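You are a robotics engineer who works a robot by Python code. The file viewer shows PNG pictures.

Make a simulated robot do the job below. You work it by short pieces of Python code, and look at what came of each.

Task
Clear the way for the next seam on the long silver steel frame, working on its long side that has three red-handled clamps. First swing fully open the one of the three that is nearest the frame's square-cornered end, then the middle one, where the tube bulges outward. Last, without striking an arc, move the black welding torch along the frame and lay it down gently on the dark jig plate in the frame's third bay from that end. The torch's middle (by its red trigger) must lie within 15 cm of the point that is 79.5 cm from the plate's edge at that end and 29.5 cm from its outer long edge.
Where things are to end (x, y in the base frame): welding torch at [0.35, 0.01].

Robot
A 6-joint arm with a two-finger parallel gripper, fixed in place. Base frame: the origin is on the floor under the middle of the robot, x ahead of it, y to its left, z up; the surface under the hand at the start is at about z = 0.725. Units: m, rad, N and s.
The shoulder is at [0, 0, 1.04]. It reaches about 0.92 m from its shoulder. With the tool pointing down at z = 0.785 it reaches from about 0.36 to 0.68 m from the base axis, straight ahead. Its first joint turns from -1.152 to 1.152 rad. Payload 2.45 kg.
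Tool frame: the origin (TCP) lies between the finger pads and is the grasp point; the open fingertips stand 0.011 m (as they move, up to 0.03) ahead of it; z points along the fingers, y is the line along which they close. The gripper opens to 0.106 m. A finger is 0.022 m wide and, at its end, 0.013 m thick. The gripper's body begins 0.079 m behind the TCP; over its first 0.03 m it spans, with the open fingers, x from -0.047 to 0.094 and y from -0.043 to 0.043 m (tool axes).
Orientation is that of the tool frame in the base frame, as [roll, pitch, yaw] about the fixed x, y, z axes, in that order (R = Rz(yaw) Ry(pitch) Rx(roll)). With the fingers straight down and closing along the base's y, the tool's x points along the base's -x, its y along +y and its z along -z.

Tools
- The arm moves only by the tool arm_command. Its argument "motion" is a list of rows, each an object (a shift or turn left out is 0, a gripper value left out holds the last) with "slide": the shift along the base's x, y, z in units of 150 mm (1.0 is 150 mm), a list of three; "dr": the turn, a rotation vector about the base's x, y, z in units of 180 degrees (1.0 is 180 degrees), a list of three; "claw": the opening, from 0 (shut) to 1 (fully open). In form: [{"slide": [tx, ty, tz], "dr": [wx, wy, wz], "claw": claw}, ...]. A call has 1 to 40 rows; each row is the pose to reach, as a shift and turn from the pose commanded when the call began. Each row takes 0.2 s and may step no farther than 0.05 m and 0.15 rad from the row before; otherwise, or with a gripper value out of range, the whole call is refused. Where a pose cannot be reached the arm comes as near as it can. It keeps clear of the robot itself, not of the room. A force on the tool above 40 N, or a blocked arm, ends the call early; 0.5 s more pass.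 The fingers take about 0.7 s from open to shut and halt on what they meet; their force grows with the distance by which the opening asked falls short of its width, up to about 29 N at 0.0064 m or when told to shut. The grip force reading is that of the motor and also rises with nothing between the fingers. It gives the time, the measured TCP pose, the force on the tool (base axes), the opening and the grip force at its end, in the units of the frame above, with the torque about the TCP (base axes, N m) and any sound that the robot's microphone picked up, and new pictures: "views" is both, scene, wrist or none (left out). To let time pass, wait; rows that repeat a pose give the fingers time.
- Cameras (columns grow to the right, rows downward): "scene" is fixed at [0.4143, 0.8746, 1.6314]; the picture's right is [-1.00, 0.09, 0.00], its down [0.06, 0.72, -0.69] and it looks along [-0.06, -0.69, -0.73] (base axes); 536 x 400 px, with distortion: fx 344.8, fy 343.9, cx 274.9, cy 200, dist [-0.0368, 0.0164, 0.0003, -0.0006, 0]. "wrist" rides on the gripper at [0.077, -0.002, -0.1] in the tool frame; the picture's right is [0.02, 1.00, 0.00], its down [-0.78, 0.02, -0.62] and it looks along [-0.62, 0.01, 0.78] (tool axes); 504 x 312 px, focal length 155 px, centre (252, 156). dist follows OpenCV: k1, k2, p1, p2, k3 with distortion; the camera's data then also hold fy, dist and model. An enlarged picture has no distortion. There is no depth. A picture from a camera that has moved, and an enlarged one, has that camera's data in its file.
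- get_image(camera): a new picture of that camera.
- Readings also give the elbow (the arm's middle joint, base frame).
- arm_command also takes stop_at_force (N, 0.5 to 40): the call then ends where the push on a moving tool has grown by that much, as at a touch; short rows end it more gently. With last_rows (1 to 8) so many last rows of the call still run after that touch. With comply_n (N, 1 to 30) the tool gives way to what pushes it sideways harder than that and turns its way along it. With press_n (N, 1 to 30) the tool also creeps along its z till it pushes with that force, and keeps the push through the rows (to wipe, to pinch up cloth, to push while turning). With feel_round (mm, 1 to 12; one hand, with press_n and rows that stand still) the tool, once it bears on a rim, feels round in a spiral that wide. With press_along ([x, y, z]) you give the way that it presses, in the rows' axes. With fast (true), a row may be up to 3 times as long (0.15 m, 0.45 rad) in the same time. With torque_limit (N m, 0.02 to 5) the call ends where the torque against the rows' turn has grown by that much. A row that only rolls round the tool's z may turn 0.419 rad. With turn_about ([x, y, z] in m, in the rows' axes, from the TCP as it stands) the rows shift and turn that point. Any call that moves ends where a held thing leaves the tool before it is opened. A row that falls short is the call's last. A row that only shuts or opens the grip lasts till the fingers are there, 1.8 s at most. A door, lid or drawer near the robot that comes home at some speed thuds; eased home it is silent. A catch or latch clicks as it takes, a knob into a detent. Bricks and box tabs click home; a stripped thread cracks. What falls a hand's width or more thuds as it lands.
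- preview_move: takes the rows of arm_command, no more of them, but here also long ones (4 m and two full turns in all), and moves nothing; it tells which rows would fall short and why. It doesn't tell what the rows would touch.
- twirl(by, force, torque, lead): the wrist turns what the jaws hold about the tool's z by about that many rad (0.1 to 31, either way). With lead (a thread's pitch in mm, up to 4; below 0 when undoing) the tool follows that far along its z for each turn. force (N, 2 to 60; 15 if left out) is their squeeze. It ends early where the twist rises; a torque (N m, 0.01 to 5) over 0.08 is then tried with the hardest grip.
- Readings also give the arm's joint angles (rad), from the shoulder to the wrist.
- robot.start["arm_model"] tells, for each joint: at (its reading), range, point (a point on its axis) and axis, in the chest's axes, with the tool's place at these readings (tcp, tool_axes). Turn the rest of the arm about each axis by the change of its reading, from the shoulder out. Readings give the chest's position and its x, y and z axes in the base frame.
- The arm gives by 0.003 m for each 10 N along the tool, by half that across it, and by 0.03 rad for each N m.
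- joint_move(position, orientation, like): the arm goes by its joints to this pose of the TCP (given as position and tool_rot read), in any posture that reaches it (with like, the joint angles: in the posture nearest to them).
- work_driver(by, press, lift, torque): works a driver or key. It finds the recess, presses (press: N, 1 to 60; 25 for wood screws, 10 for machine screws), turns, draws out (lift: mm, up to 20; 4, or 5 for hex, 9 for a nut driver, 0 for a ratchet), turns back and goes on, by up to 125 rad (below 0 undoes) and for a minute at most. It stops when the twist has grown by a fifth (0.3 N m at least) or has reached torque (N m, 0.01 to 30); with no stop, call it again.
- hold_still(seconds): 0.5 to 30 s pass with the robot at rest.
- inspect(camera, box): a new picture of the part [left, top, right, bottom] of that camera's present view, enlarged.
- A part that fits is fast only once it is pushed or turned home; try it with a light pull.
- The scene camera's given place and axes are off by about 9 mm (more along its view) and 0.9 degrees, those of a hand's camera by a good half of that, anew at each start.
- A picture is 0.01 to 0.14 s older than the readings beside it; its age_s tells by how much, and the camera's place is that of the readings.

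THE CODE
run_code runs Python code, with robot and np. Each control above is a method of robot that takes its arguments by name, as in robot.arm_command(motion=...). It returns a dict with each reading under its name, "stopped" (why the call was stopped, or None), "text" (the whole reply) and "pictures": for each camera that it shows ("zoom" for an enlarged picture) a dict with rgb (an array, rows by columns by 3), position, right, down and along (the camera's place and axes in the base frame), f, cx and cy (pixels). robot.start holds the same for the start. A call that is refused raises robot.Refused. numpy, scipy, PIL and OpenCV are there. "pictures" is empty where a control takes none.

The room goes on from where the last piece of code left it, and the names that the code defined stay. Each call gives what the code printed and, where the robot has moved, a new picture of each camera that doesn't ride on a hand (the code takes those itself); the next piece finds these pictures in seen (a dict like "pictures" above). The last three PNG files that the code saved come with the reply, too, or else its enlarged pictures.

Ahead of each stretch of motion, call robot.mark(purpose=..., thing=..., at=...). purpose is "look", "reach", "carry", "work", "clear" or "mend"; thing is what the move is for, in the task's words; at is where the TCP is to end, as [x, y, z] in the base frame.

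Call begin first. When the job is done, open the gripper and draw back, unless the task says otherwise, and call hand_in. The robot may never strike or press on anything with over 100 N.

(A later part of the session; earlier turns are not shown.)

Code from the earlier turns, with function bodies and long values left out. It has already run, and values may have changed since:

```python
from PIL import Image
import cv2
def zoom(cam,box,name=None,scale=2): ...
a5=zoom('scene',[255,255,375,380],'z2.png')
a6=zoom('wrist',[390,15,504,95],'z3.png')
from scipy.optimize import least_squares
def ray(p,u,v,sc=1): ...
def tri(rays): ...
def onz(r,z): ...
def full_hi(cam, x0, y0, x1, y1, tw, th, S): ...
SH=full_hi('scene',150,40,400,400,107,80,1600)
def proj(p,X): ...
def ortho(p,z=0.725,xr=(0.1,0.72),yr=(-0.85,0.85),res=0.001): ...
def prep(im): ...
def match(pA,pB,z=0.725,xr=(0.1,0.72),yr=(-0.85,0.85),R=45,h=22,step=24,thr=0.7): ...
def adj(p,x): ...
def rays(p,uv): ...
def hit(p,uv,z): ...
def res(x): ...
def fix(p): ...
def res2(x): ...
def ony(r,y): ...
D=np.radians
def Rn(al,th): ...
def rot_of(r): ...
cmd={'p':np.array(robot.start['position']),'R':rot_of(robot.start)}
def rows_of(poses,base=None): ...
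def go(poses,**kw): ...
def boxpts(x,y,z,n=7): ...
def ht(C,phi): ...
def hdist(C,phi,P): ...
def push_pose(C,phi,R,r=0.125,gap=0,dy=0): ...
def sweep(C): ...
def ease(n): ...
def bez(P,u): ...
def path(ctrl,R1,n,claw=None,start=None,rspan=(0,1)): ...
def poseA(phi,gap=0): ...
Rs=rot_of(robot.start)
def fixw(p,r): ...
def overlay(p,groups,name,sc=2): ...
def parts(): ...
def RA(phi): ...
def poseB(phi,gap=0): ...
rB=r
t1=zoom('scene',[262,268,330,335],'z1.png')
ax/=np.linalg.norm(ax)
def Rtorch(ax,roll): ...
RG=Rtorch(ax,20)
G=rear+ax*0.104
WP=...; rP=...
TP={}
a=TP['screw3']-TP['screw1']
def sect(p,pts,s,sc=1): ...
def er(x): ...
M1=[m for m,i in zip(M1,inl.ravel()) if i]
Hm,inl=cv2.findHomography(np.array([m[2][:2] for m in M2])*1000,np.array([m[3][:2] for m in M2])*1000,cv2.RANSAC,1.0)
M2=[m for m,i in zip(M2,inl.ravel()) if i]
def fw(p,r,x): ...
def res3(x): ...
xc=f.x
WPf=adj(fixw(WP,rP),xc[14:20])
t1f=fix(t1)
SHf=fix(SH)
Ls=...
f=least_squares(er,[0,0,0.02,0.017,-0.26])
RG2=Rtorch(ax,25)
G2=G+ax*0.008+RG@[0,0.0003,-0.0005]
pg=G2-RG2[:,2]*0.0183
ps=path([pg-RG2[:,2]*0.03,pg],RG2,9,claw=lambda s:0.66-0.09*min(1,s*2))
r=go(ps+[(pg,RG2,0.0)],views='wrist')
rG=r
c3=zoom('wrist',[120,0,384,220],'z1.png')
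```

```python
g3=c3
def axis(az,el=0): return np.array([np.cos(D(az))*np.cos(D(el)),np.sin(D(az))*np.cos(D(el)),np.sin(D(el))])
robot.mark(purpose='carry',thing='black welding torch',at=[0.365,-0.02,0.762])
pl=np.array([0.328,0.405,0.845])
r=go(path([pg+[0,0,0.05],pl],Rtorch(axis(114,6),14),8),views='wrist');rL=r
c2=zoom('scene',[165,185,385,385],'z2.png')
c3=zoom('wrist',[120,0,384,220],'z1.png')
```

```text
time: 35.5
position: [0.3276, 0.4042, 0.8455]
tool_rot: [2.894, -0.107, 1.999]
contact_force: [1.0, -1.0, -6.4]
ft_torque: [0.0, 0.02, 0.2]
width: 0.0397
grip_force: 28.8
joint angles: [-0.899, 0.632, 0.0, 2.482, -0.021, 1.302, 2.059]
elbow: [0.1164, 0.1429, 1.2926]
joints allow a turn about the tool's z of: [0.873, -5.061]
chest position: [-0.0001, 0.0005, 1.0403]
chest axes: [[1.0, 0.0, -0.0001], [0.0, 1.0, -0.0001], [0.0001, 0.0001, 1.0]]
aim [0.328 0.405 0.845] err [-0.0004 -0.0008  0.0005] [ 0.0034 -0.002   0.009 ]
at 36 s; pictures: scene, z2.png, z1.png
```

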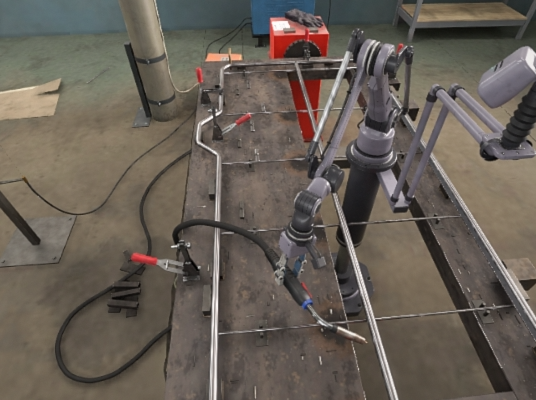

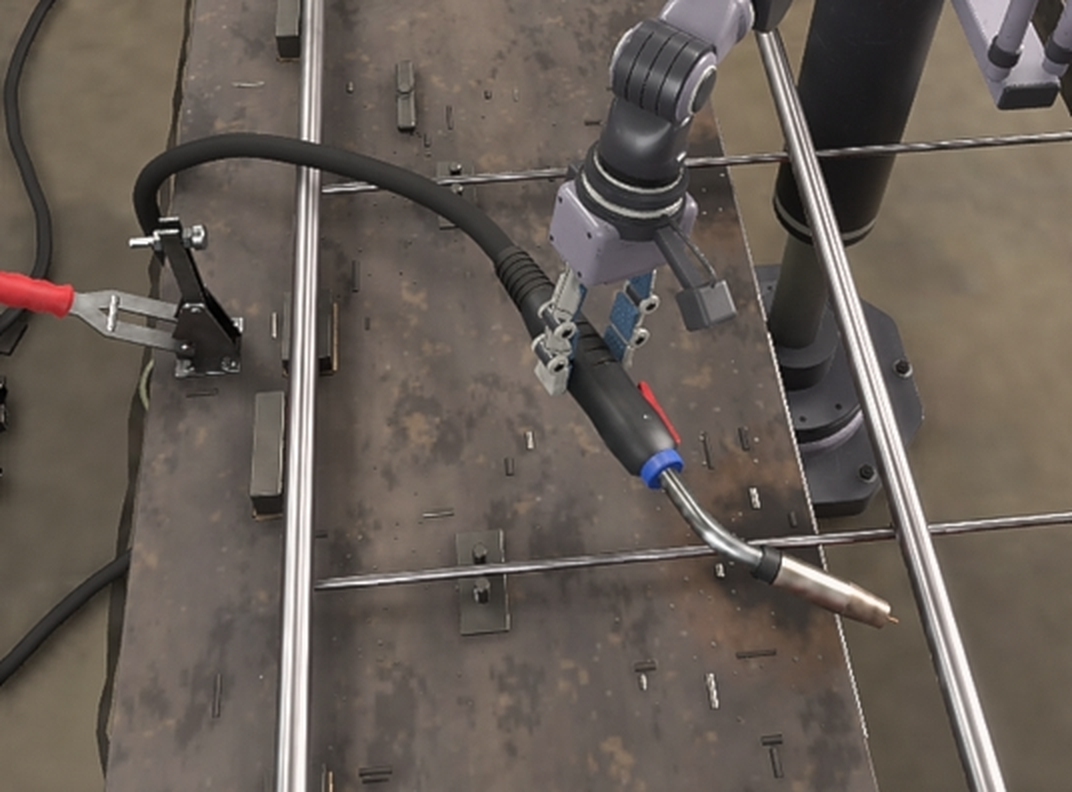

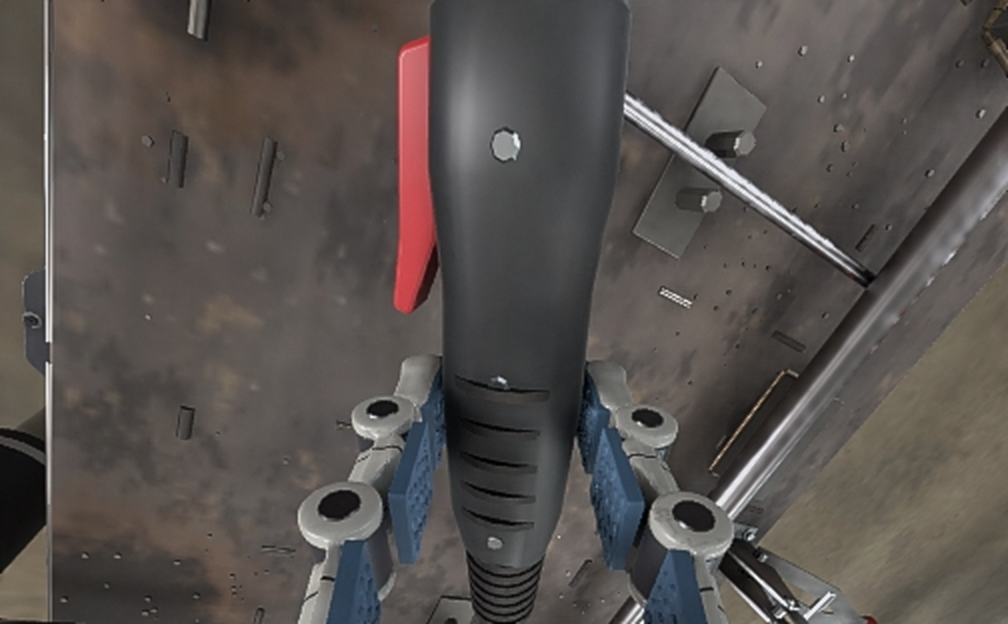

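```python
def totool(ry,r):
    Rt=rot_of(r);return Rt.T@(ry[0]-np.array(r['position'])),Rt.T@ry[1]
L2=c2
TT={}
for k,(u,v) in {'tip':((837,719),(899,622)),'ring':((652,604),(769,564)),'screw3':((484,361),(646,416))}.items():
    TT[k],e=tri([totool(ray(fix(a5),*u,2),rG),totool(ray(fix(L2),*v,2),rL)]);print(k,TT[k],np.round(e,4),rot_of(rG)@TT[k]+rG['position'])
for uv in [(760,650),(810,850),(960,1450)]: print('inner edge',onz(ray(SHf,*uv),0.725))
for uv in [(700,888),(600,570)]: print('rod',onz(ray(SHf,*uv),0.746))
print('tube',onz(ray(SHf,330,700),0.755),onz(ray(SHf,868,700),0.755))
for x in (0.355,0.365,0.375):
    Rp=Rtorch(axis(127,0),-6)
    print(x,robot.preview_move(motion=rows_of([(np.array([x,0,0.84]),Rp),(np.array([x,0,0.757]),Rp)]))['text'])
```

```text
tip [ 0.2304 -0.0934  0.0503] [0.0001 0.0001] [0.1629 0.623  0.7209]
ring [ 0.1714 -0.031   0.0336] [0.0004 0.0004] [0.2336 0.5837 0.7542]
screw3 [ 0.0669 -0.0018  0.0013] [0.0007 0.0007] [0.2886 0.4886 0.7815]
inner edge [ 0.1812 -0.0777  0.725 ]
inner edge [0.1796 0.1385 0.725 ]
inner edge [0.1763 0.5716 0.725 ]
rod [0.2686 0.1828 0.746 ]
rod [ 0.3061 -0.1667  0.746 ]
tube [ 0.5309 -0.0208  0.755 ] [0.1143 0.0176 0.755 ]
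0.355 would fall short: row 2 (row 2: joint 3 at its end (1 is at the shoulder); short by 0.009 m and 0.0 rad; no clear posture reaches the last pose from here; it does with the tool turned by [-0.157, 0.209, 0.0] rad about the base axes)
0.365 every row is in reach
0.375 every row is in reach
at 36 s; pictures: scene
```

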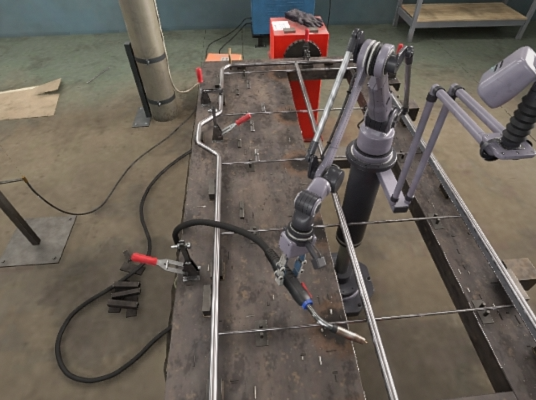

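```python
Rp=Rtorch(axis(126,0),-5);ph=np.array([0.376,0.003,0.80])
ps=path([[0.36,0.25,0.865],[0.376,0.0,0.88],ph],Rp,22,rspan=(0,0.85))
pv=robot.preview_move(motion=rows_of(ps))['text'];print(pv)
if 'every row is in reach' in pv:
    robot.mark(purpose='carry',thing='black welding torch',at=[0.376,0.003,0.762])
    r=go(ps,views='wrist');rH=r
    H2=zoom('scene',[150,115,350,275],'z2.png')
    c3=zoom('wrist',[120,0,384,220],'z1.png')
    Image.fromarray(r['pictures']['wrist']['rgb']).resize((1008,624),Image.LANCZOS).save('z3.png')
```

```text
every row is in reach
time: 40.3
position: [0.3771, 0.0048, 0.8013]
tool_rot: [-3.058, 0.004, 2.202]
contact_force: [1.1, 0.6, -5.0]
ft_torque: [-0.17, -0.15, 0.38]
width: 0.0397
grip_force: 28.9
joint angles: [-0.044, 0.623, 0.0, 2.751, -0.051, 1.639, 0.979]
elbow: [0.1817, 0.0087, 1.293]
joints allow a turn about the tool's z of: [1.92, -3.84]
chest position: [-0.0001, 0.0004, 1.0403]
chest axes: [[1.0, 0.0, -0.0001], [0.0, 1.0, 0.0], [0.0001, 0.0, 1.0]]
aim [0.376 0.003 0.8  ] err [0.0011 0.0018 0.0013] [-0.0011 -0.0053  0.0029]
at 40 s; pictures: scene, z2.png, z1.png, z3.png
```

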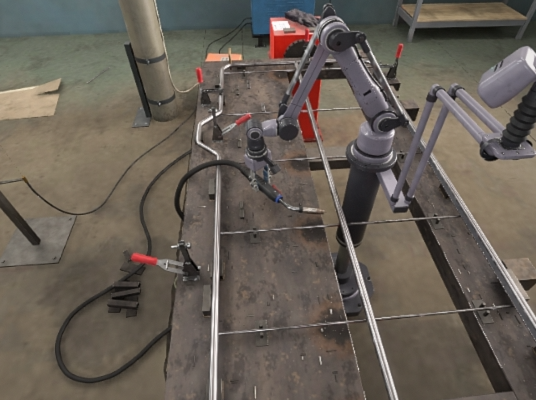

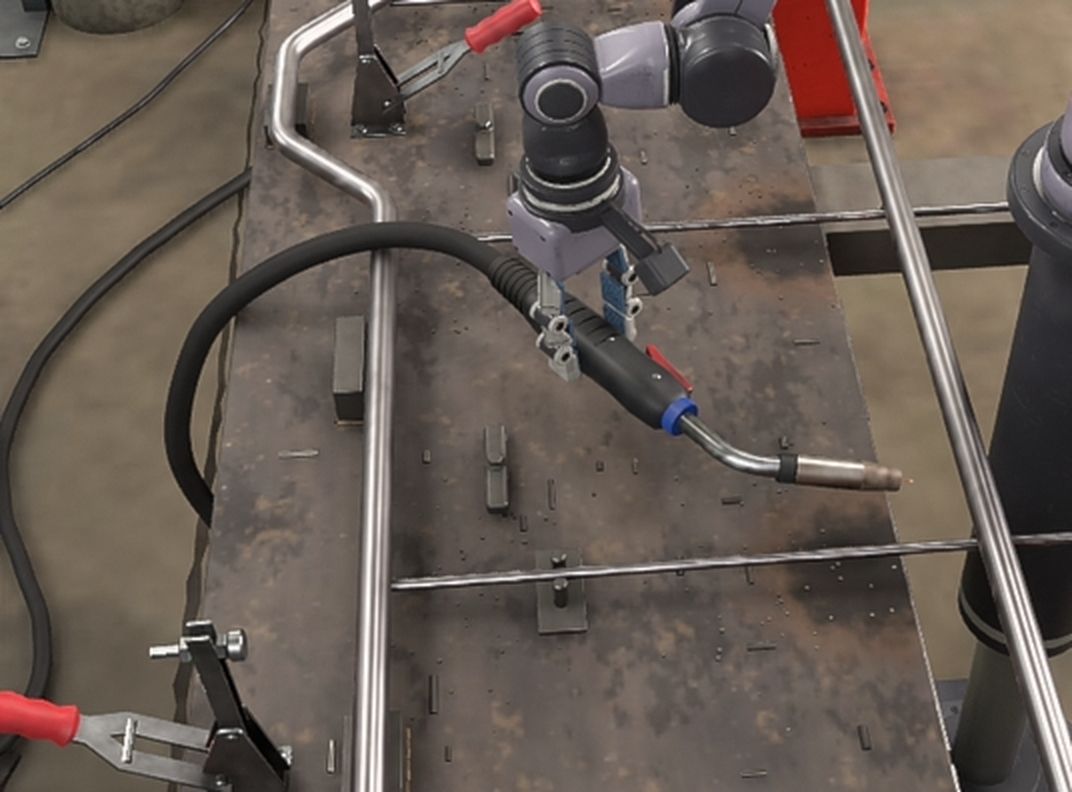

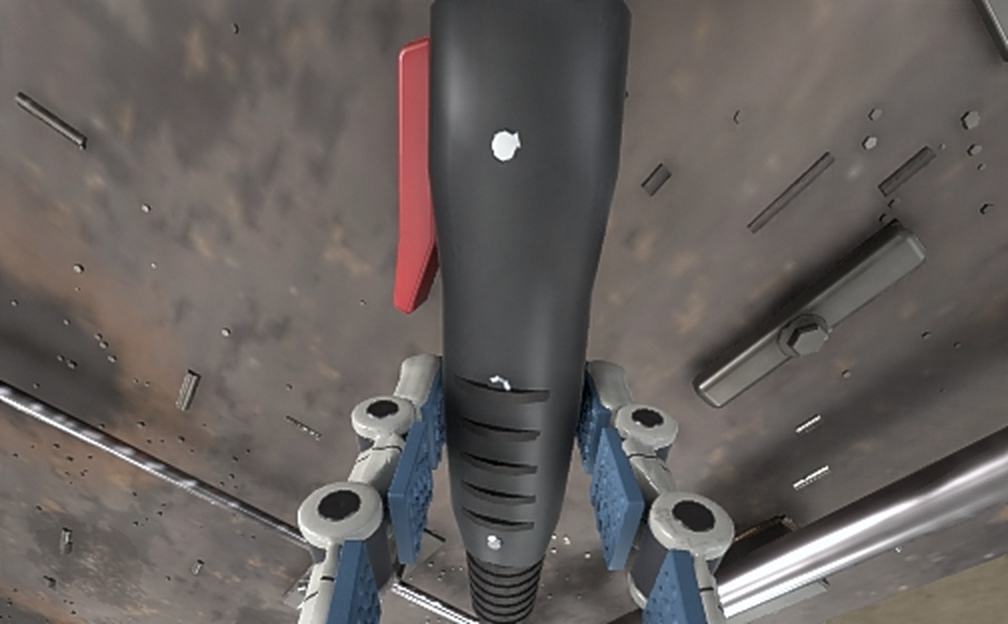

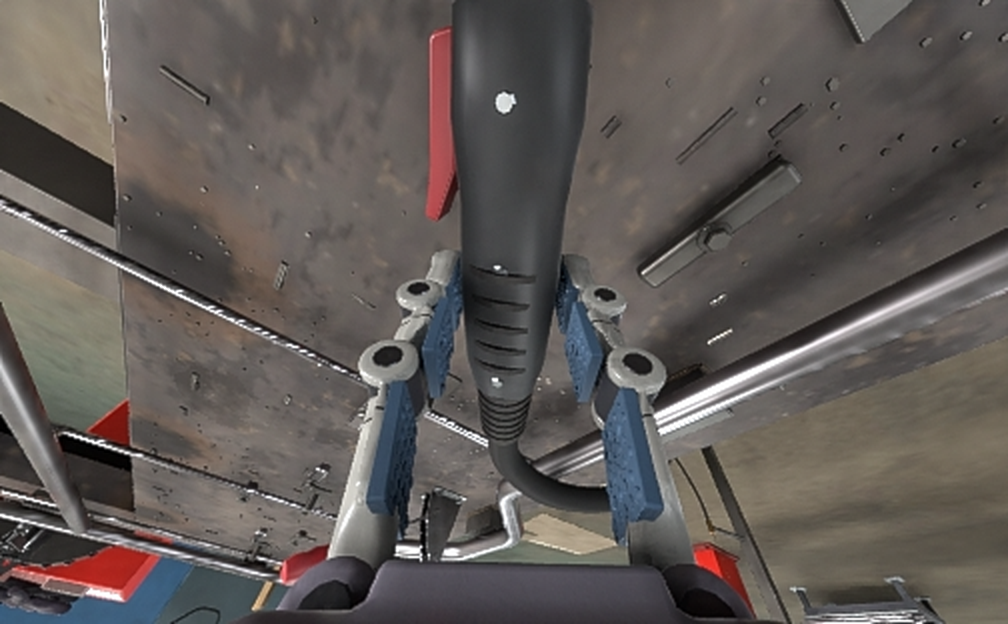

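```python
Rp2=Rtorch(axis(133,-2),-9);p2=np.array([0.374,0.032,0.776])
tool_pts={'tip':([0.226,-0.086,0.038],0.007),'ring':([0.171,-0.031,0.027],0.011),'front':([0.067,0,0.0195],0.018),'rear':([-0.112,0,0.0195],0.014),'fingerL':([0,0.033,0.029],0),'fingerR':([0,-0.033,0.029],0),'trig':([0.03,-0.03,0.03],0.004)}
def heights(p,R):
    for k,(v,rad) in tool_pts.items():
        X=R@v+p;print('  ',k,X,'gap',round(X[2]-rad-0.725,4))
heights(p2,Rp2)
ps=path([[0.375,0.025,0.795],p2],Rp2,7)
pv=robot.preview_move(motion=rows_of(ps+[(p2-[0,0,0.014],Rp2)]))['text'];print(pv)
if 'every row is in reach' in pv:
    r=go(ps,views='wrist');rH2=r
    H3=zoom('scene',[150,115,350,275],'z2.png')
    Image.fromarray(r['pictures']['wrist']['rgb']).resize((1008,624),Image.LANCZOS).save('z3.png')
```

```text
tip [0.1541 0.1346 0.744 ] gap 0.012
   ring [0.2325 0.1327 0.7482] gap 0.0122
   front [0.3266 0.0784 0.7544] gap 0.0114
   rear [ 0.4486 -0.0524  0.7607] gap 0.0217
   fingerL [0.3953 0.0503 0.7422] gap 0.0172
   fingerR [0.3474 0.0061 0.7525] gap 0.0275
   trig [0.329  0.0299 0.75  ] gap 0.021
every row is in reach
time: 42.0
position: [0.3748, 0.0321, 0.7783]
tool_rot: [-2.984, 0.027, 2.311]
contact_force: [2.0, -1.2, 0.5]
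ft_torque: [-0.17, 0.03, -0.06]
width: 0.0397
grip_force: 28.6
joint angles: [-0.154, 0.723, 0.0, 2.805, -0.112, 1.688, 0.977]
elbow: [0.2044, 0.0329, 1.2738]
joints allow a turn about the tool's z of: [1.92, -3.84]
chest position: [-0.0002, 0.0004, 1.0403]
chest axes: [[1.0, 0.0, 0.0], [0.0, 1.0, 0.0], [0.0, 0.0, 1.0]]
aim [0.374 0.032 0.776] err [0.0008 0.0001 0.0023] [ 0.0055  0.0057 -0.0103]
at 42 s; pictures: scene, z2.png, z3.png
```

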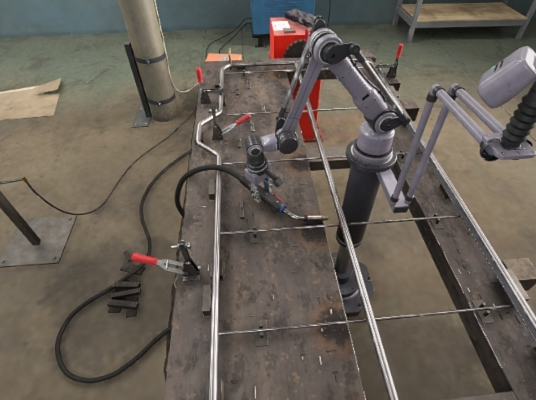

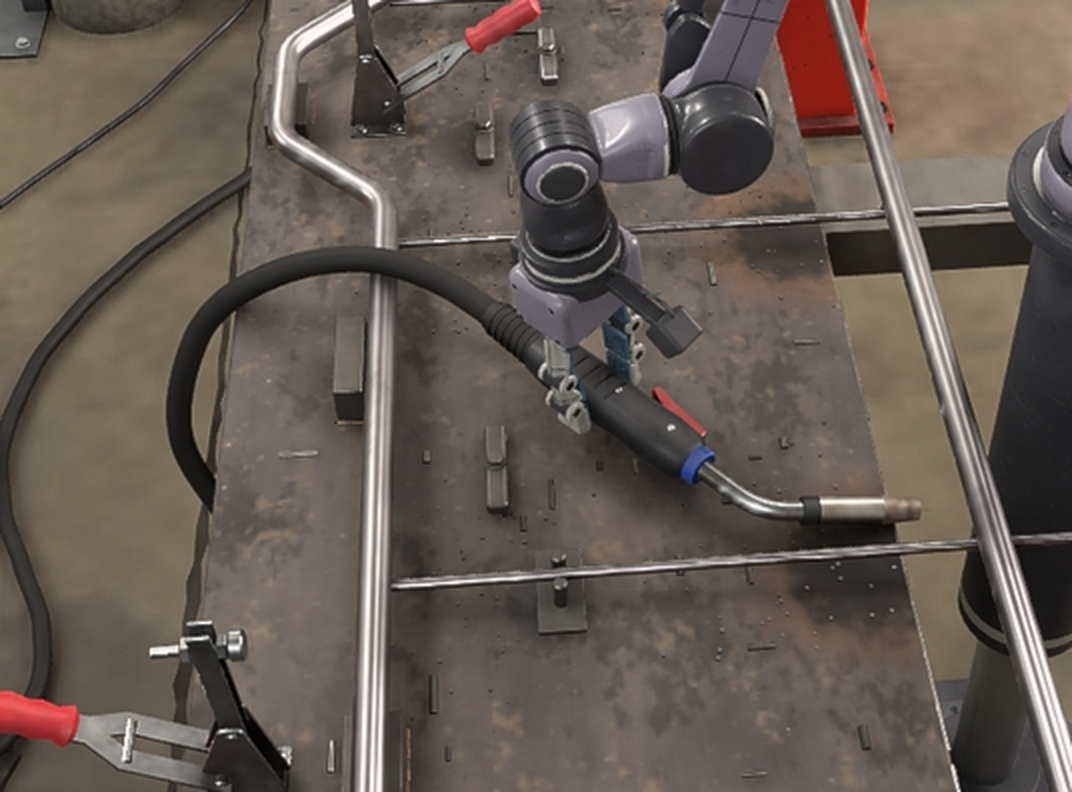

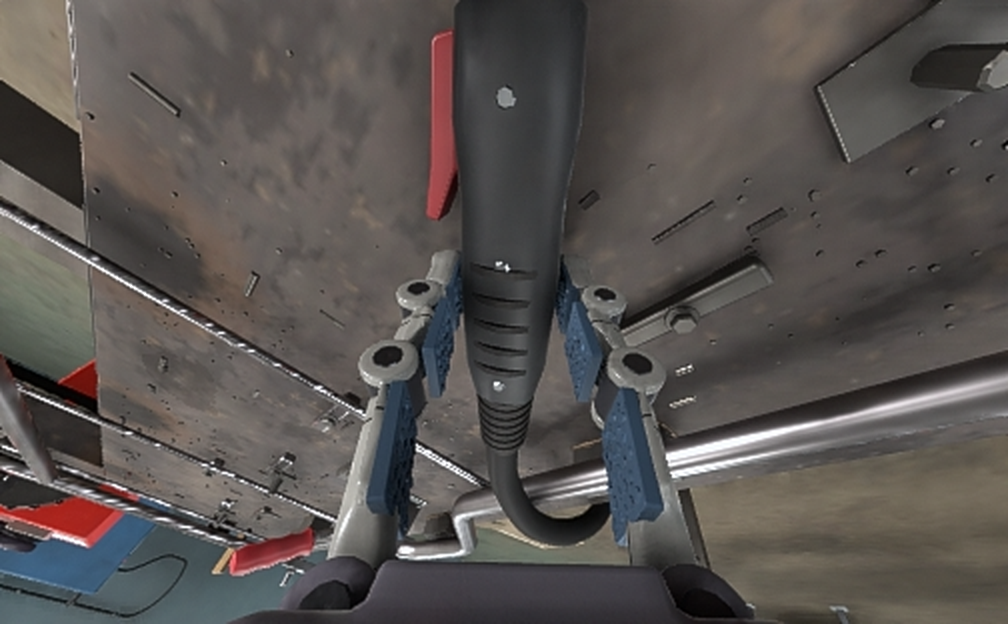

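```python
c3=zoom('wrist',[120,0,384,220],'z1.png')
H4=zoom('scene',[230,165,335,235],'z2.png')
for x,el,ro in [(0.35,1.5,-9),(0.345,1.5,-9),(0.355,1.5,-9)]:
    Rq=Rtorch(axis(123,el),ro)
    print(x,robot.preview_move(motion=rows_of([(np.array([x,0.008,0.776]),Rq),(np.array([x,0.008,0.76]),Rq)]))['text'])
```

```text
0.35 every row is in reach
0.345 every row is in reach
0.355 every row is in reach
at 42 s; pictures: scene, z1.png, z2.png
```

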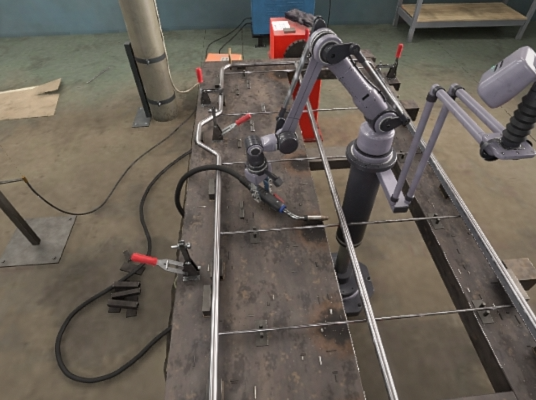

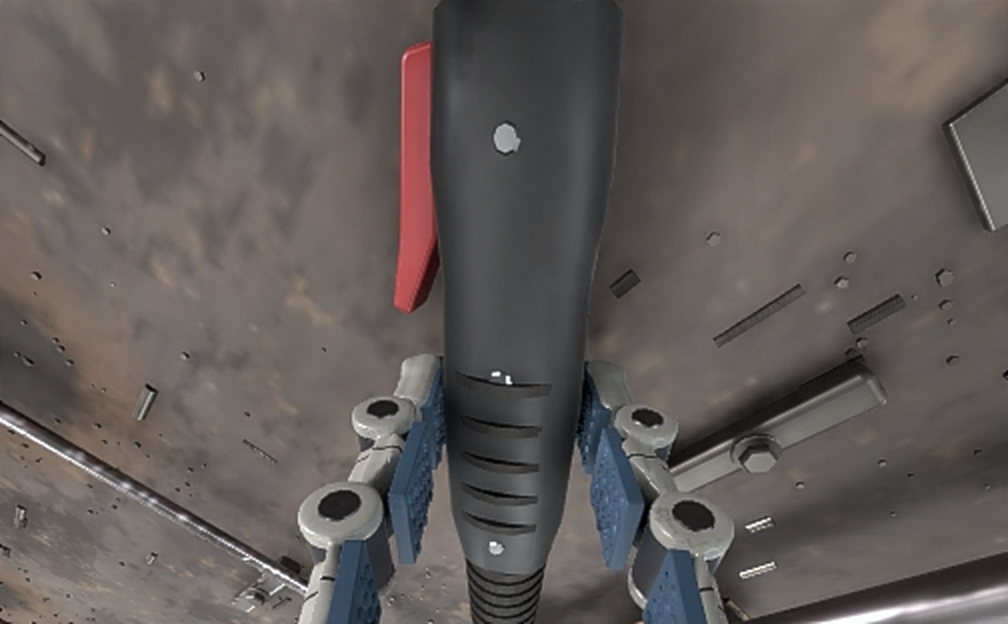

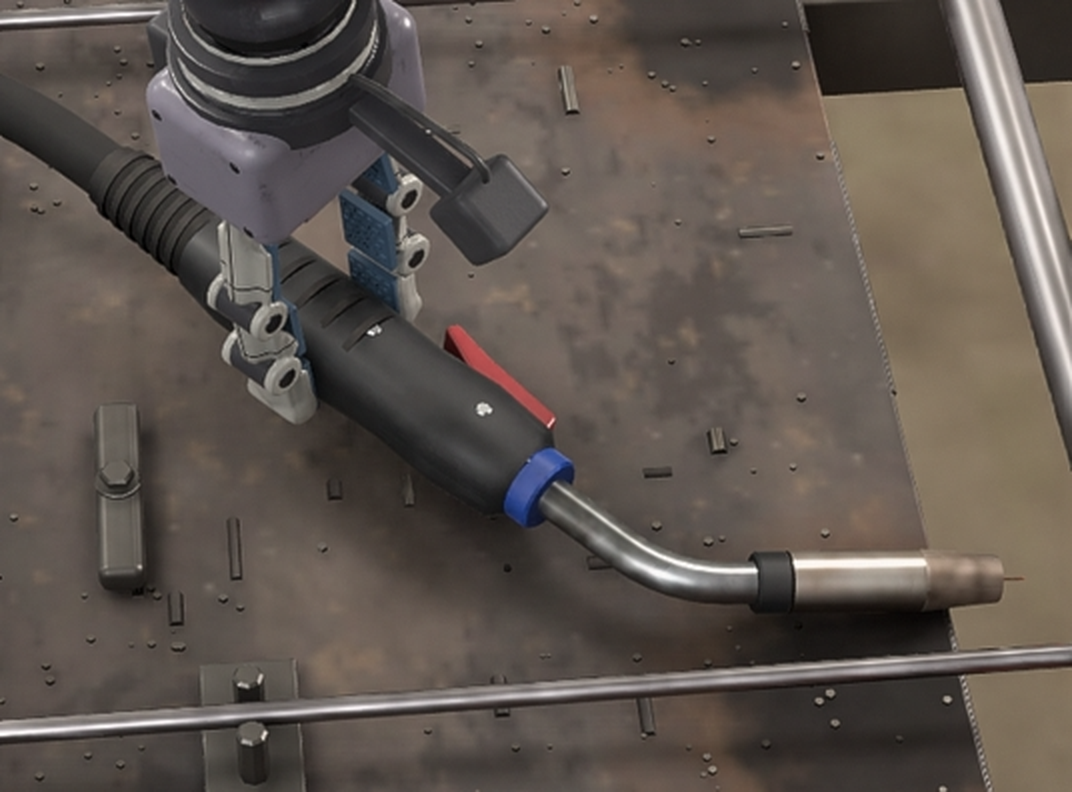

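```python
Rq=Rtorch(axis(123,1.5),-9);p3=np.array([0.350,0.008,0.774])
robot.mark(purpose='carry',thing='black welding torch',at=[0.350,0.008,0.765])
r=go(path([[0.367,0.025,0.788],[0.352,0.01,0.783],p3],Rq,8),views='wrist');rH3=r
H3=zoom('scene',[150,115,350,275],'z3.png')
c3=zoom('wrist',[120,0,384,220],'z1.png')
H4=zoom('scene',[230,165,335,235],'z2.png')
```

```text
time: 44.0
position: [0.3502, 0.01, 0.7767]
tool_rot: [-2.981, -0.042, 2.172]
contact_force: [4.8, -0.3, -1.0]
ft_torque: [0.06, 0.25, 0.73]
width: 0.04
grip_force: 28.8
joint angles: [-0.058, 0.716, 0.0, 2.852, -0.047, 1.731, 1.021]
elbow: [0.2051, 0.0123, 1.2755]
joints allow a turn about the tool's z of: [1.92, -4.014]
chest position: [-0.0001, 0.0004, 1.0403]
chest axes: [[1.0, 0.0, -0.0001], [0.0, 1.0, 0.0], [0.0001, 0.0, 1.0]]
aim [0.35  0.008 0.774] err [0.0002 0.002  0.0027] [0.0112 0.0117 0.0254]
at 44 s; pictures: scene, z3.png, z1.png, z2.png
```

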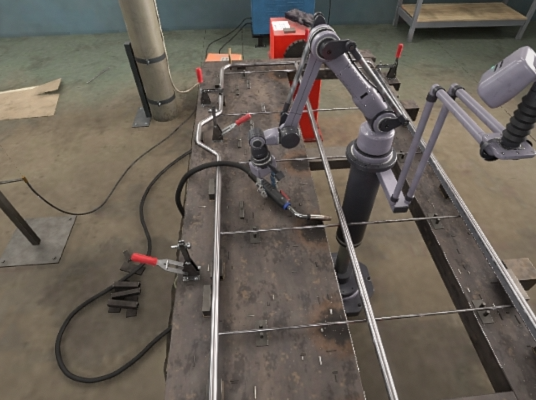

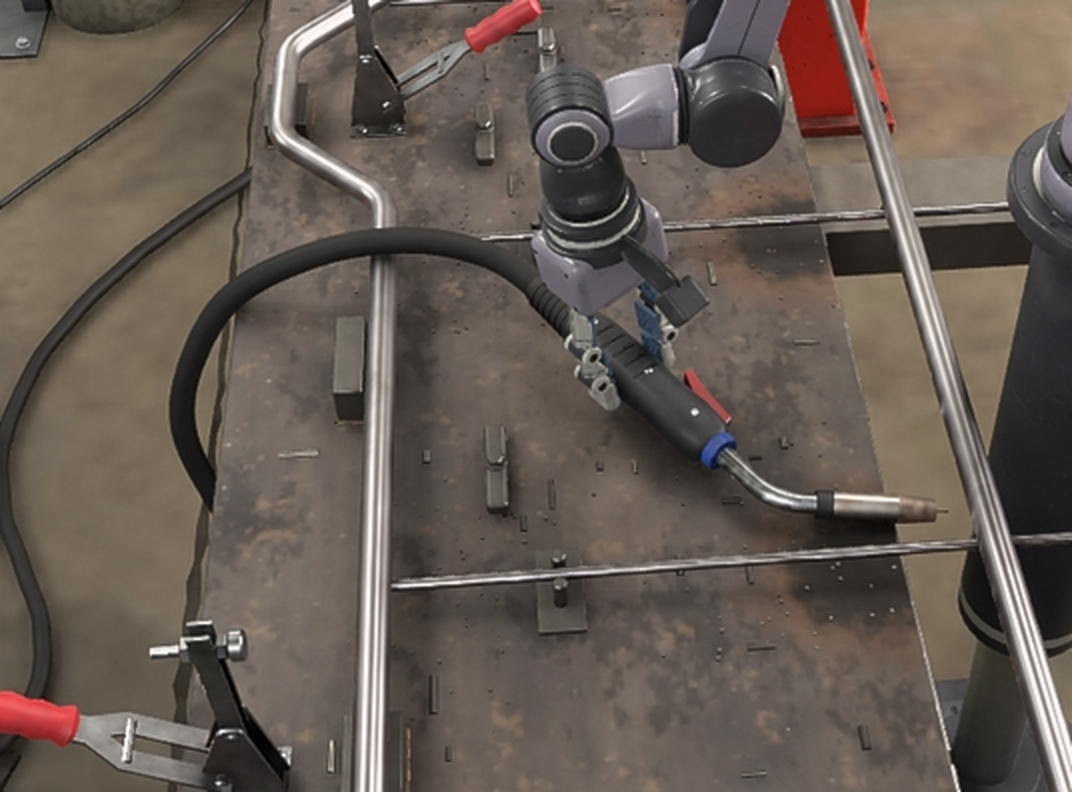

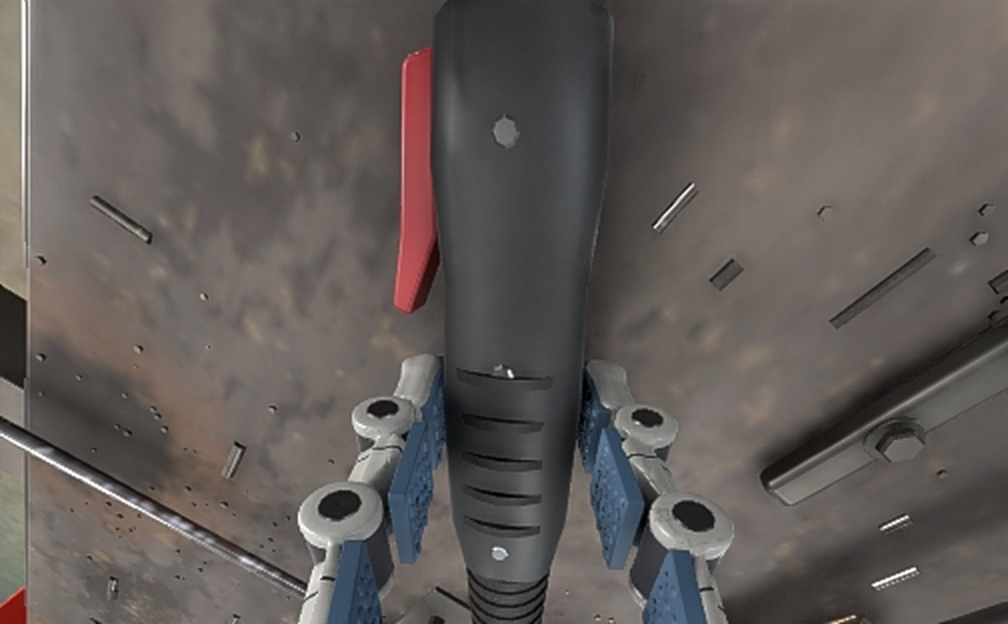

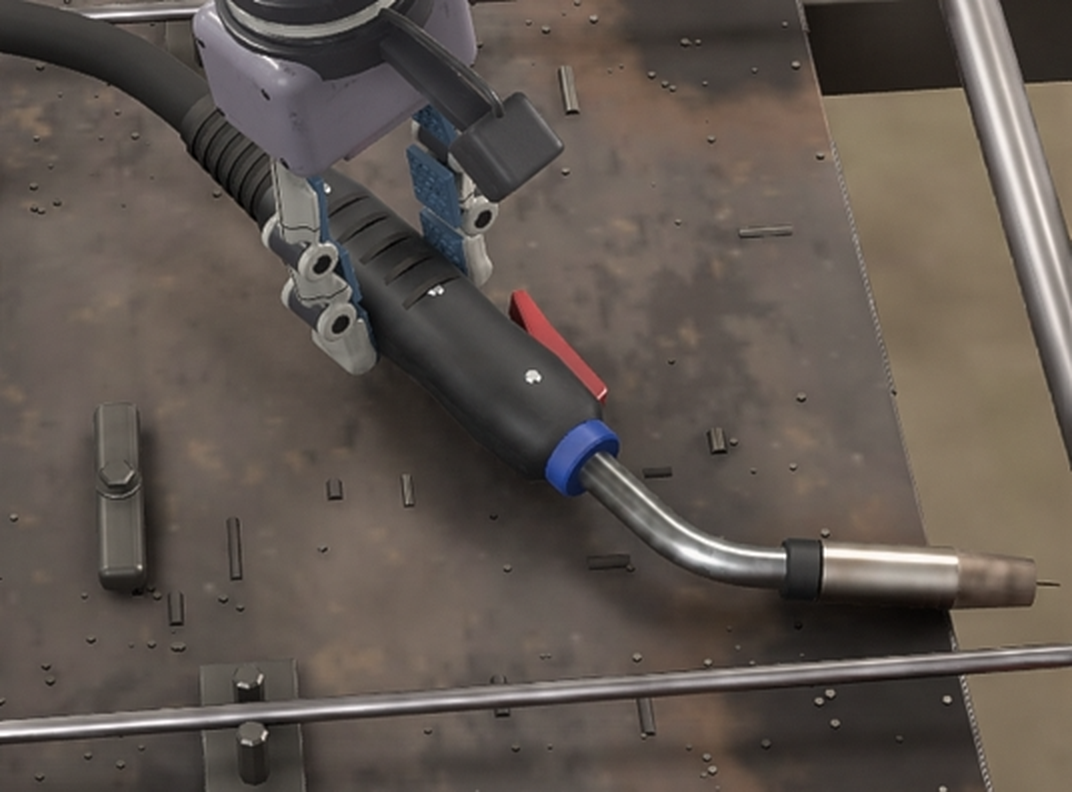

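```python
Rq2=Rtorch(axis(127,0.5),-8.5);p4=np.array([0.357,0.010,0.760])
pv=robot.preview_move(motion=rows_of([(p4,Rq2)]))['text'];print(pv)
ps=path([[0.357,0.010,0.770]],Rq2,4)+[(np.array([0.357,0.010,z]),Rq2) for z in np.arange(0.769,0.7595,-0.001)]
r=go(ps,stop_at_force=7,views='wrist');rH4=r
H3=zoom('scene',[150,115,350,275],'z3.png')
c3=zoom('wrist',[120,0,384,220],'z1.png')
H4=zoom('scene',[230,165,335,235],'z2.png')
heights(np.array(r['position']),rot_of(r))
```

```text
every row is in reach
time: 46.6
position: [0.3572, 0.0111, 0.7696]
tool_rot: [-2.982, -0.027, 2.213]
contact_force: [-0.4, -0.7, 0.1]
ft_torque: [0.0, 0.19, 0.14]
width: 0.0396
grip_force: 28.8
joint angles: [-0.072, 0.742, 0.0, 2.861, -0.065, 1.719, 0.993]
elbow: [0.2091, 0.0145, 1.2682]
joints allow a turn about the tool's z of: [1.92, -4.014]
chest position: [-0.0002, 0.0004, 1.0403]
chest axes: [[1.0, 0.0, 0.0], [0.0, 1.0, 0.0], [0.0, 0.0, 1.0]]
stopped in row 11: the force on the tool changed by as much as was asked; the commanded pose now lies on the row's line, as far along as the tool got
aim [0.357 0.01  0.76 ] err [0.0002 0.0011 0.0096] [ 0.0079  0.02   -0.0034]
   tip [0.1487 0.1381 0.7519] gap 0.0199
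   ring [0.2265 0.1276 0.7525] gap 0.0165
   front [0.3143 0.0633 0.7522] gap 0.0092
   rear [ 0.4215 -0.08    0.7473] gap 0.0083
   fingerL [0.3791 0.0286 0.7357] gap 0.0107
   fingerR [ 0.327  -0.0107  0.7462] gap 0.0212
   trig [0.3113 0.0151 0.7456] gap 0.0166
at 47 s; pictures: scene, z3.png, z1.png, z2.png
```

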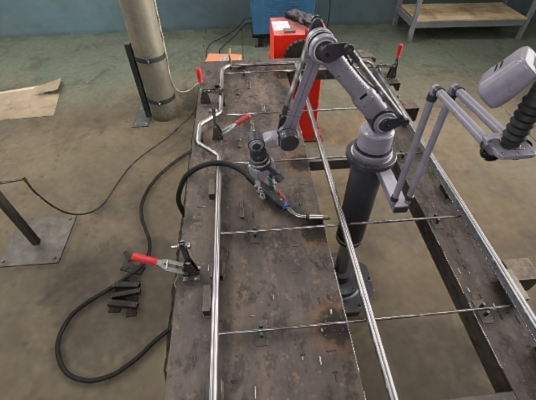

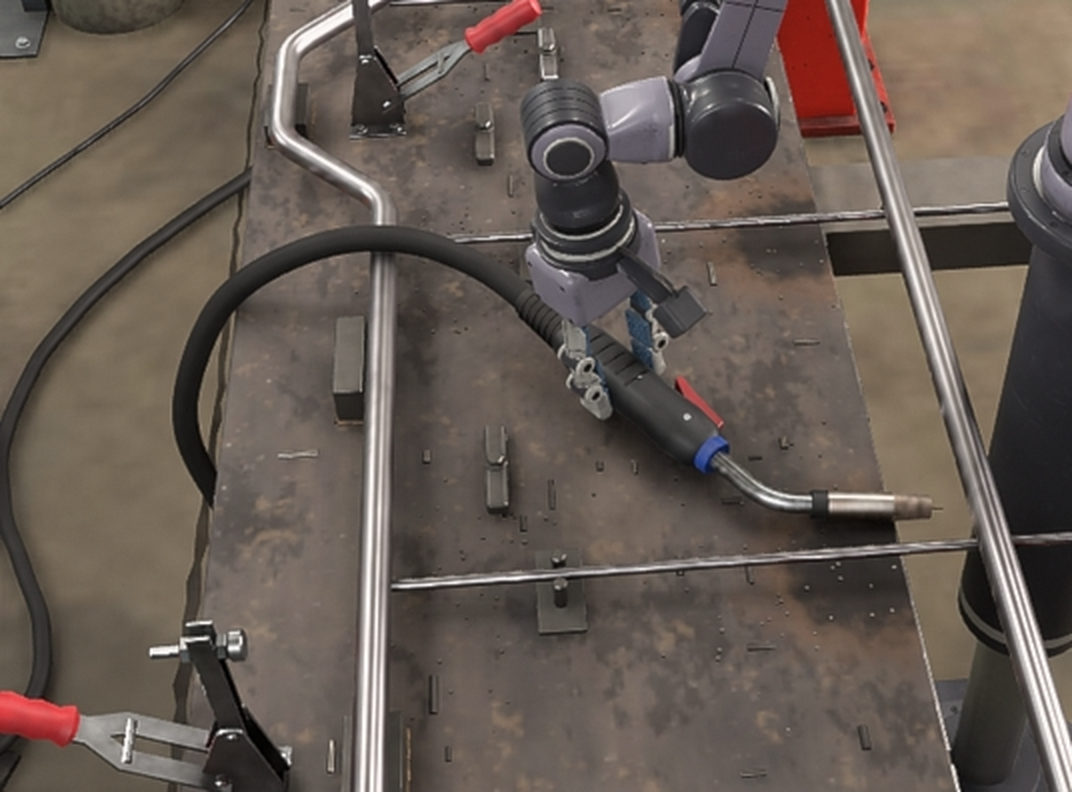

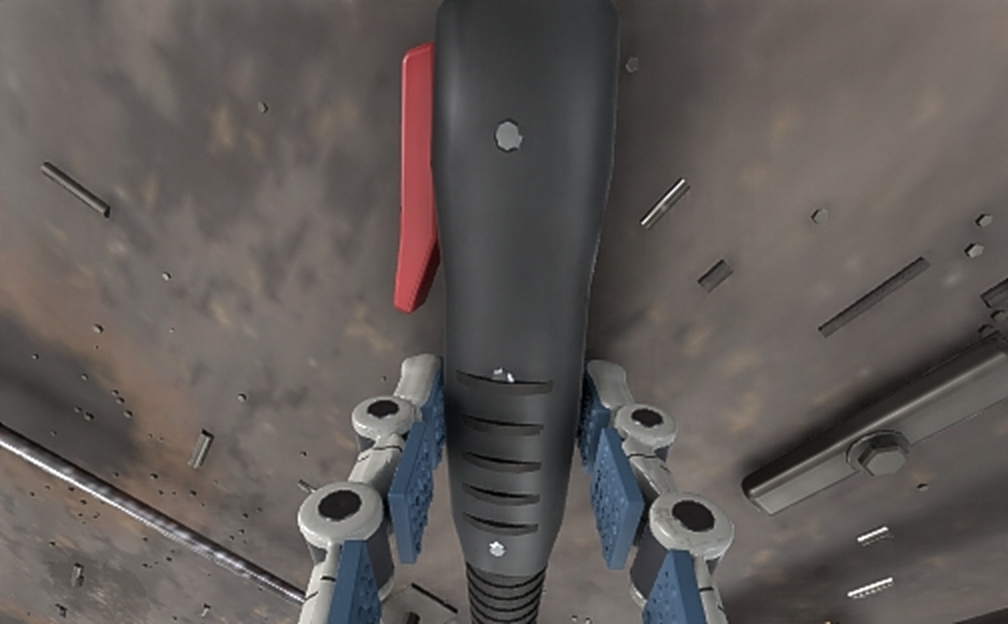

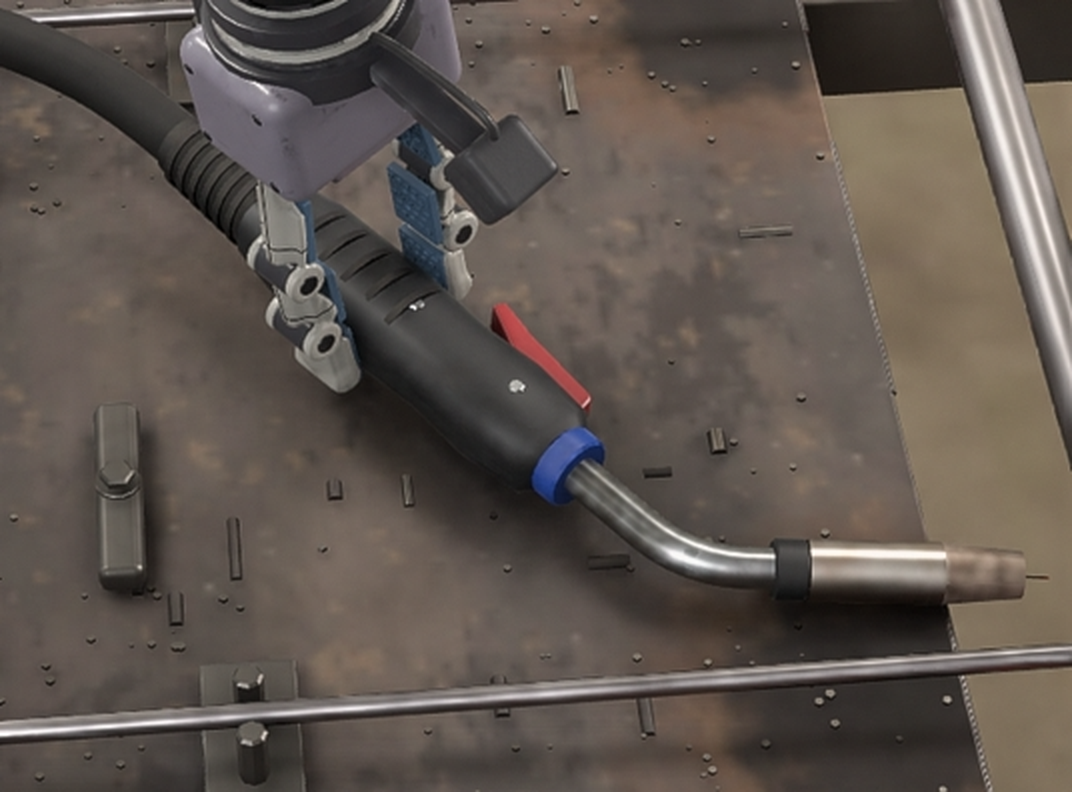

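```python
p0,Rc=cmd['p'].copy(),cmd['R'].copy()
pe=p0-Rc[:,2]*0.16
robot.mark(purpose='clear',thing='black welding torch',at=pe.tolist())
r=go([(p0,Rc,0.39),(p0,Rc,0.68)]+path([pe],Rc,9,claw=lambda s:0.68+0.32*float(np.clip((s-0.1)*2,0,1))),views='wrist');rE=r
E1=zoom('scene',[110,60,380,300],'z1.png')
E2=zoom('scene',[230,160,335,235],'z2.png')
Image.fromarray(r['pictures']['wrist']['rgb']).resize((1008,624),Image.LANCZOS).save('z3.png')
```

```text
time: 49.9
position: [0.3787, 0.024, 0.9277]
tool_rot: [-2.992, -0.012, 2.217]
contact_force: [0.0, -0.2, 0.3]
ft_torque: [0.02, -0.02, 0.02]
width: 0.1061
grip_force: 0.1
joint angles: [-0.101, 0.297, 0.0, 2.281, -0.066, 1.705, 1.019]
elbow: [0.0901, 0.0089, 1.3393]
joints allow a turn about the tool's z of: [1.92, -4.014]
chest position: [-0.0002, 0.0004, 1.0403]
chest axes: [[1.0, 0.0, 0.0], [0.0, 1.0, 0.0], [0.0, 0.0, 1.0]]
aim [0.3801 0.0229 0.9275] err [-0.0014  0.0011  0.0002] [-0.006  -0.017   0.0038]
at 50 s; pictures: scene, z1.png, z2.png, z3.png
```

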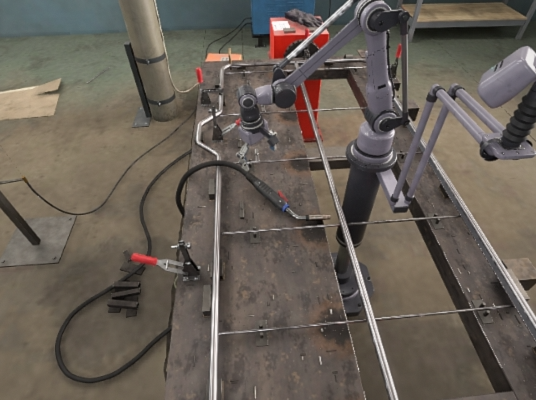

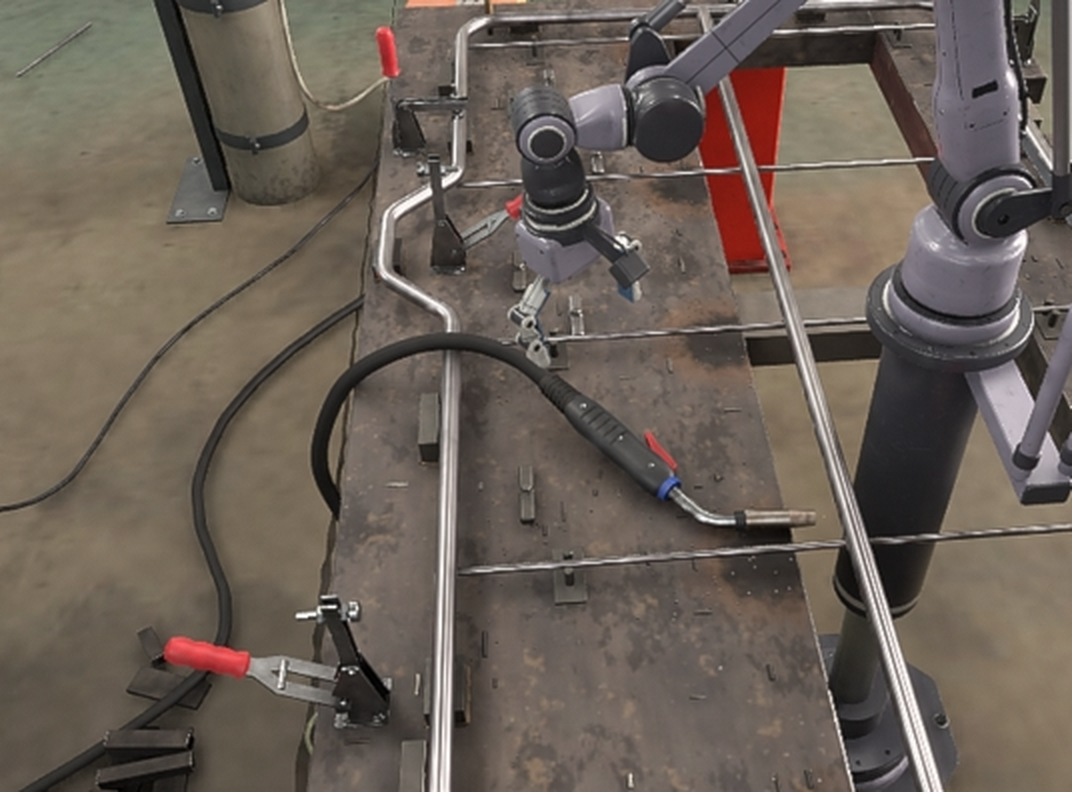

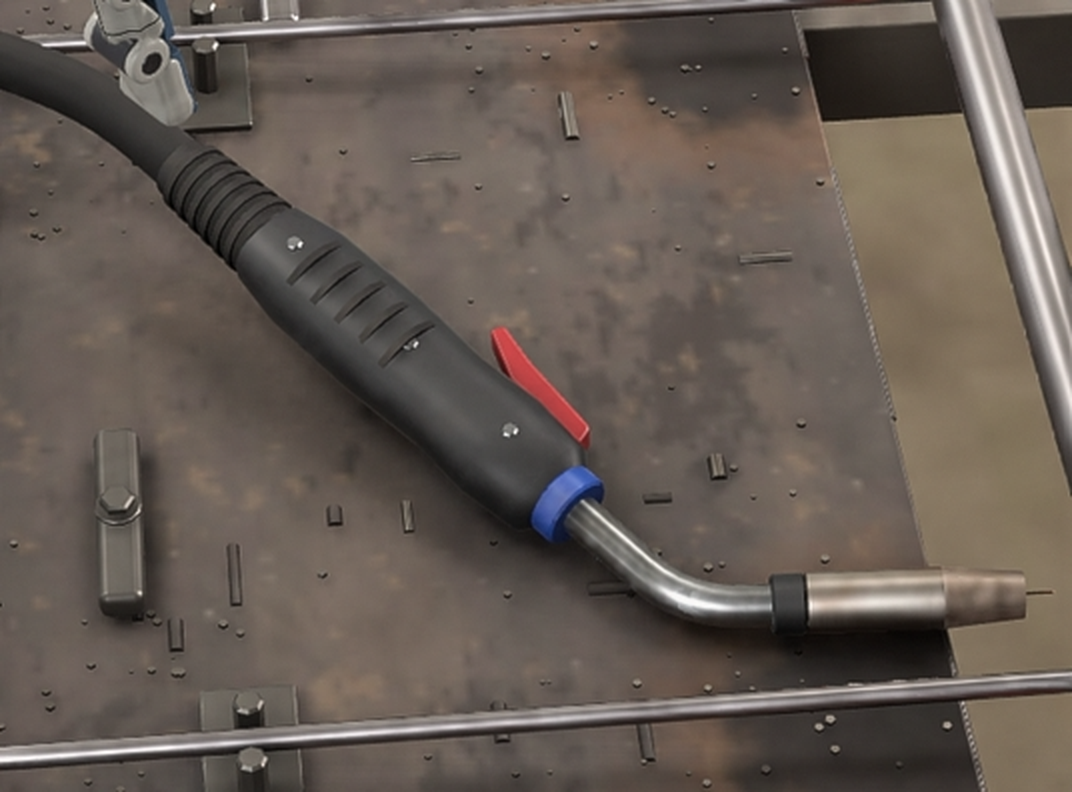

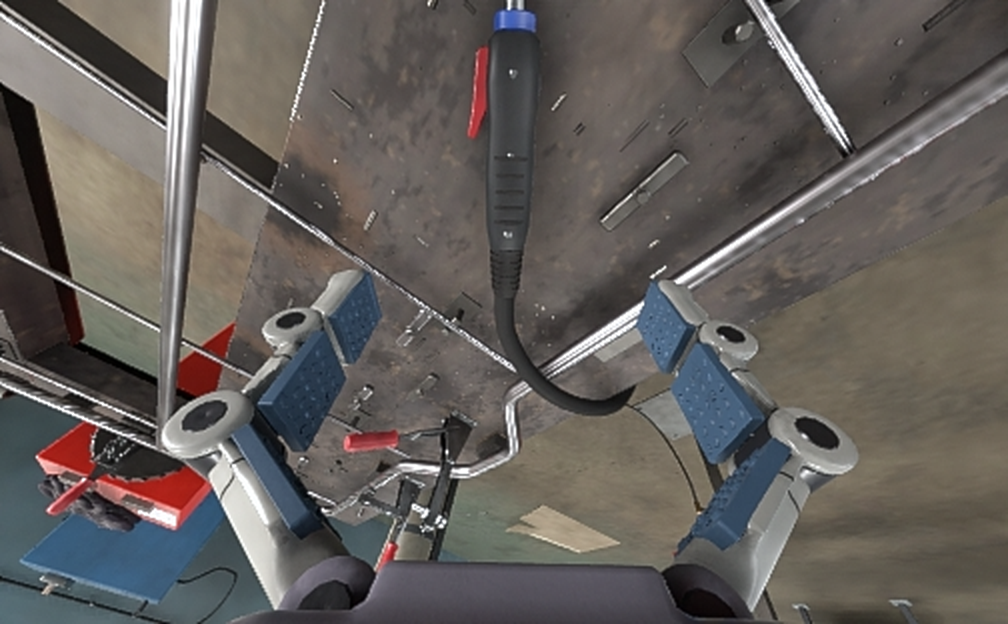

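```python
E3=zoom('wrist',[170,0,340,150],'z1.png')
wE=fixw(rE['pictures']['wrist'],rE)
for k,(u,v) in {'screw1':((294,243),(508,234)),'screw2':((412,345),(511,155)),'screw3':((510,430),(513,73)),'stub':((407,516),(559,101)),'stub2':((765,258),(343,98))}.items():
    print(k,*tri([ray(fix(E2),*u,2),ray(wE,*v,2)]))
print(robot.hold_still(seconds=1.0)['text'])
E4=zoom('scene',[230,160,335,235],'z2.png')
def blue(p):
    a=p['rgb'].astype(int);m=(a[...,2]>a[...,0]+50)&(a[...,2]>a[...,1]+35);m[:150]=0;return np.argwhere(m).mean(0)
print(blue(E2),blue(E4))
```

```text
screw1 [ 0.3826 -0.0178  0.772 ] [np.float64(0.0008739397920762476), np.float64(0.0008739397920762718)]
screw2 [0.3454 0.0291 0.7653] [np.float64(0.0003031779336488137), np.float64(0.00030317793364883697)]
screw3 [0.315  0.0668 0.7597] [np.float64(0.0004963577567614247), np.float64(0.0004963577567615051)]
stub [0.3505 0.0735 0.7267] [np.float64(0.0009691472806513426), np.float64(0.0009691472806514738)]
stub2 [ 0.2102 -0.038   0.7297] [np.float64(0.0002914291558582627), np.float64(0.0002914291558581483)]
time: 50.9
position: [0.3788, 0.0239, 0.9274]
tool_rot: [-2.992, -0.012, 2.217]
contact_force: [0.5, -0.1, -0.6]
mean force: [-0.08, -0.04, 0.05]
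ft_torque: [0.0, -0.01, -0.02]
width: 0.1061
grip_force: 0.0
joint angles: [-0.101, 0.298, 0.0, 2.281, -0.066, 1.705, 1.021]
elbow: [0.0901, 0.0089, 1.3393]
chest position: [-0.0002, 0.0004, 1.0403]
chest axes: [[1.0, 0.0, 0.0], [0.0, 1.0, 0.0], [0.0, 0.0, 1.0]]
[248.2081 280.5044] [248.2224 280.5639]
at 51 s; pictures: scene, z1.png, z2.png
```

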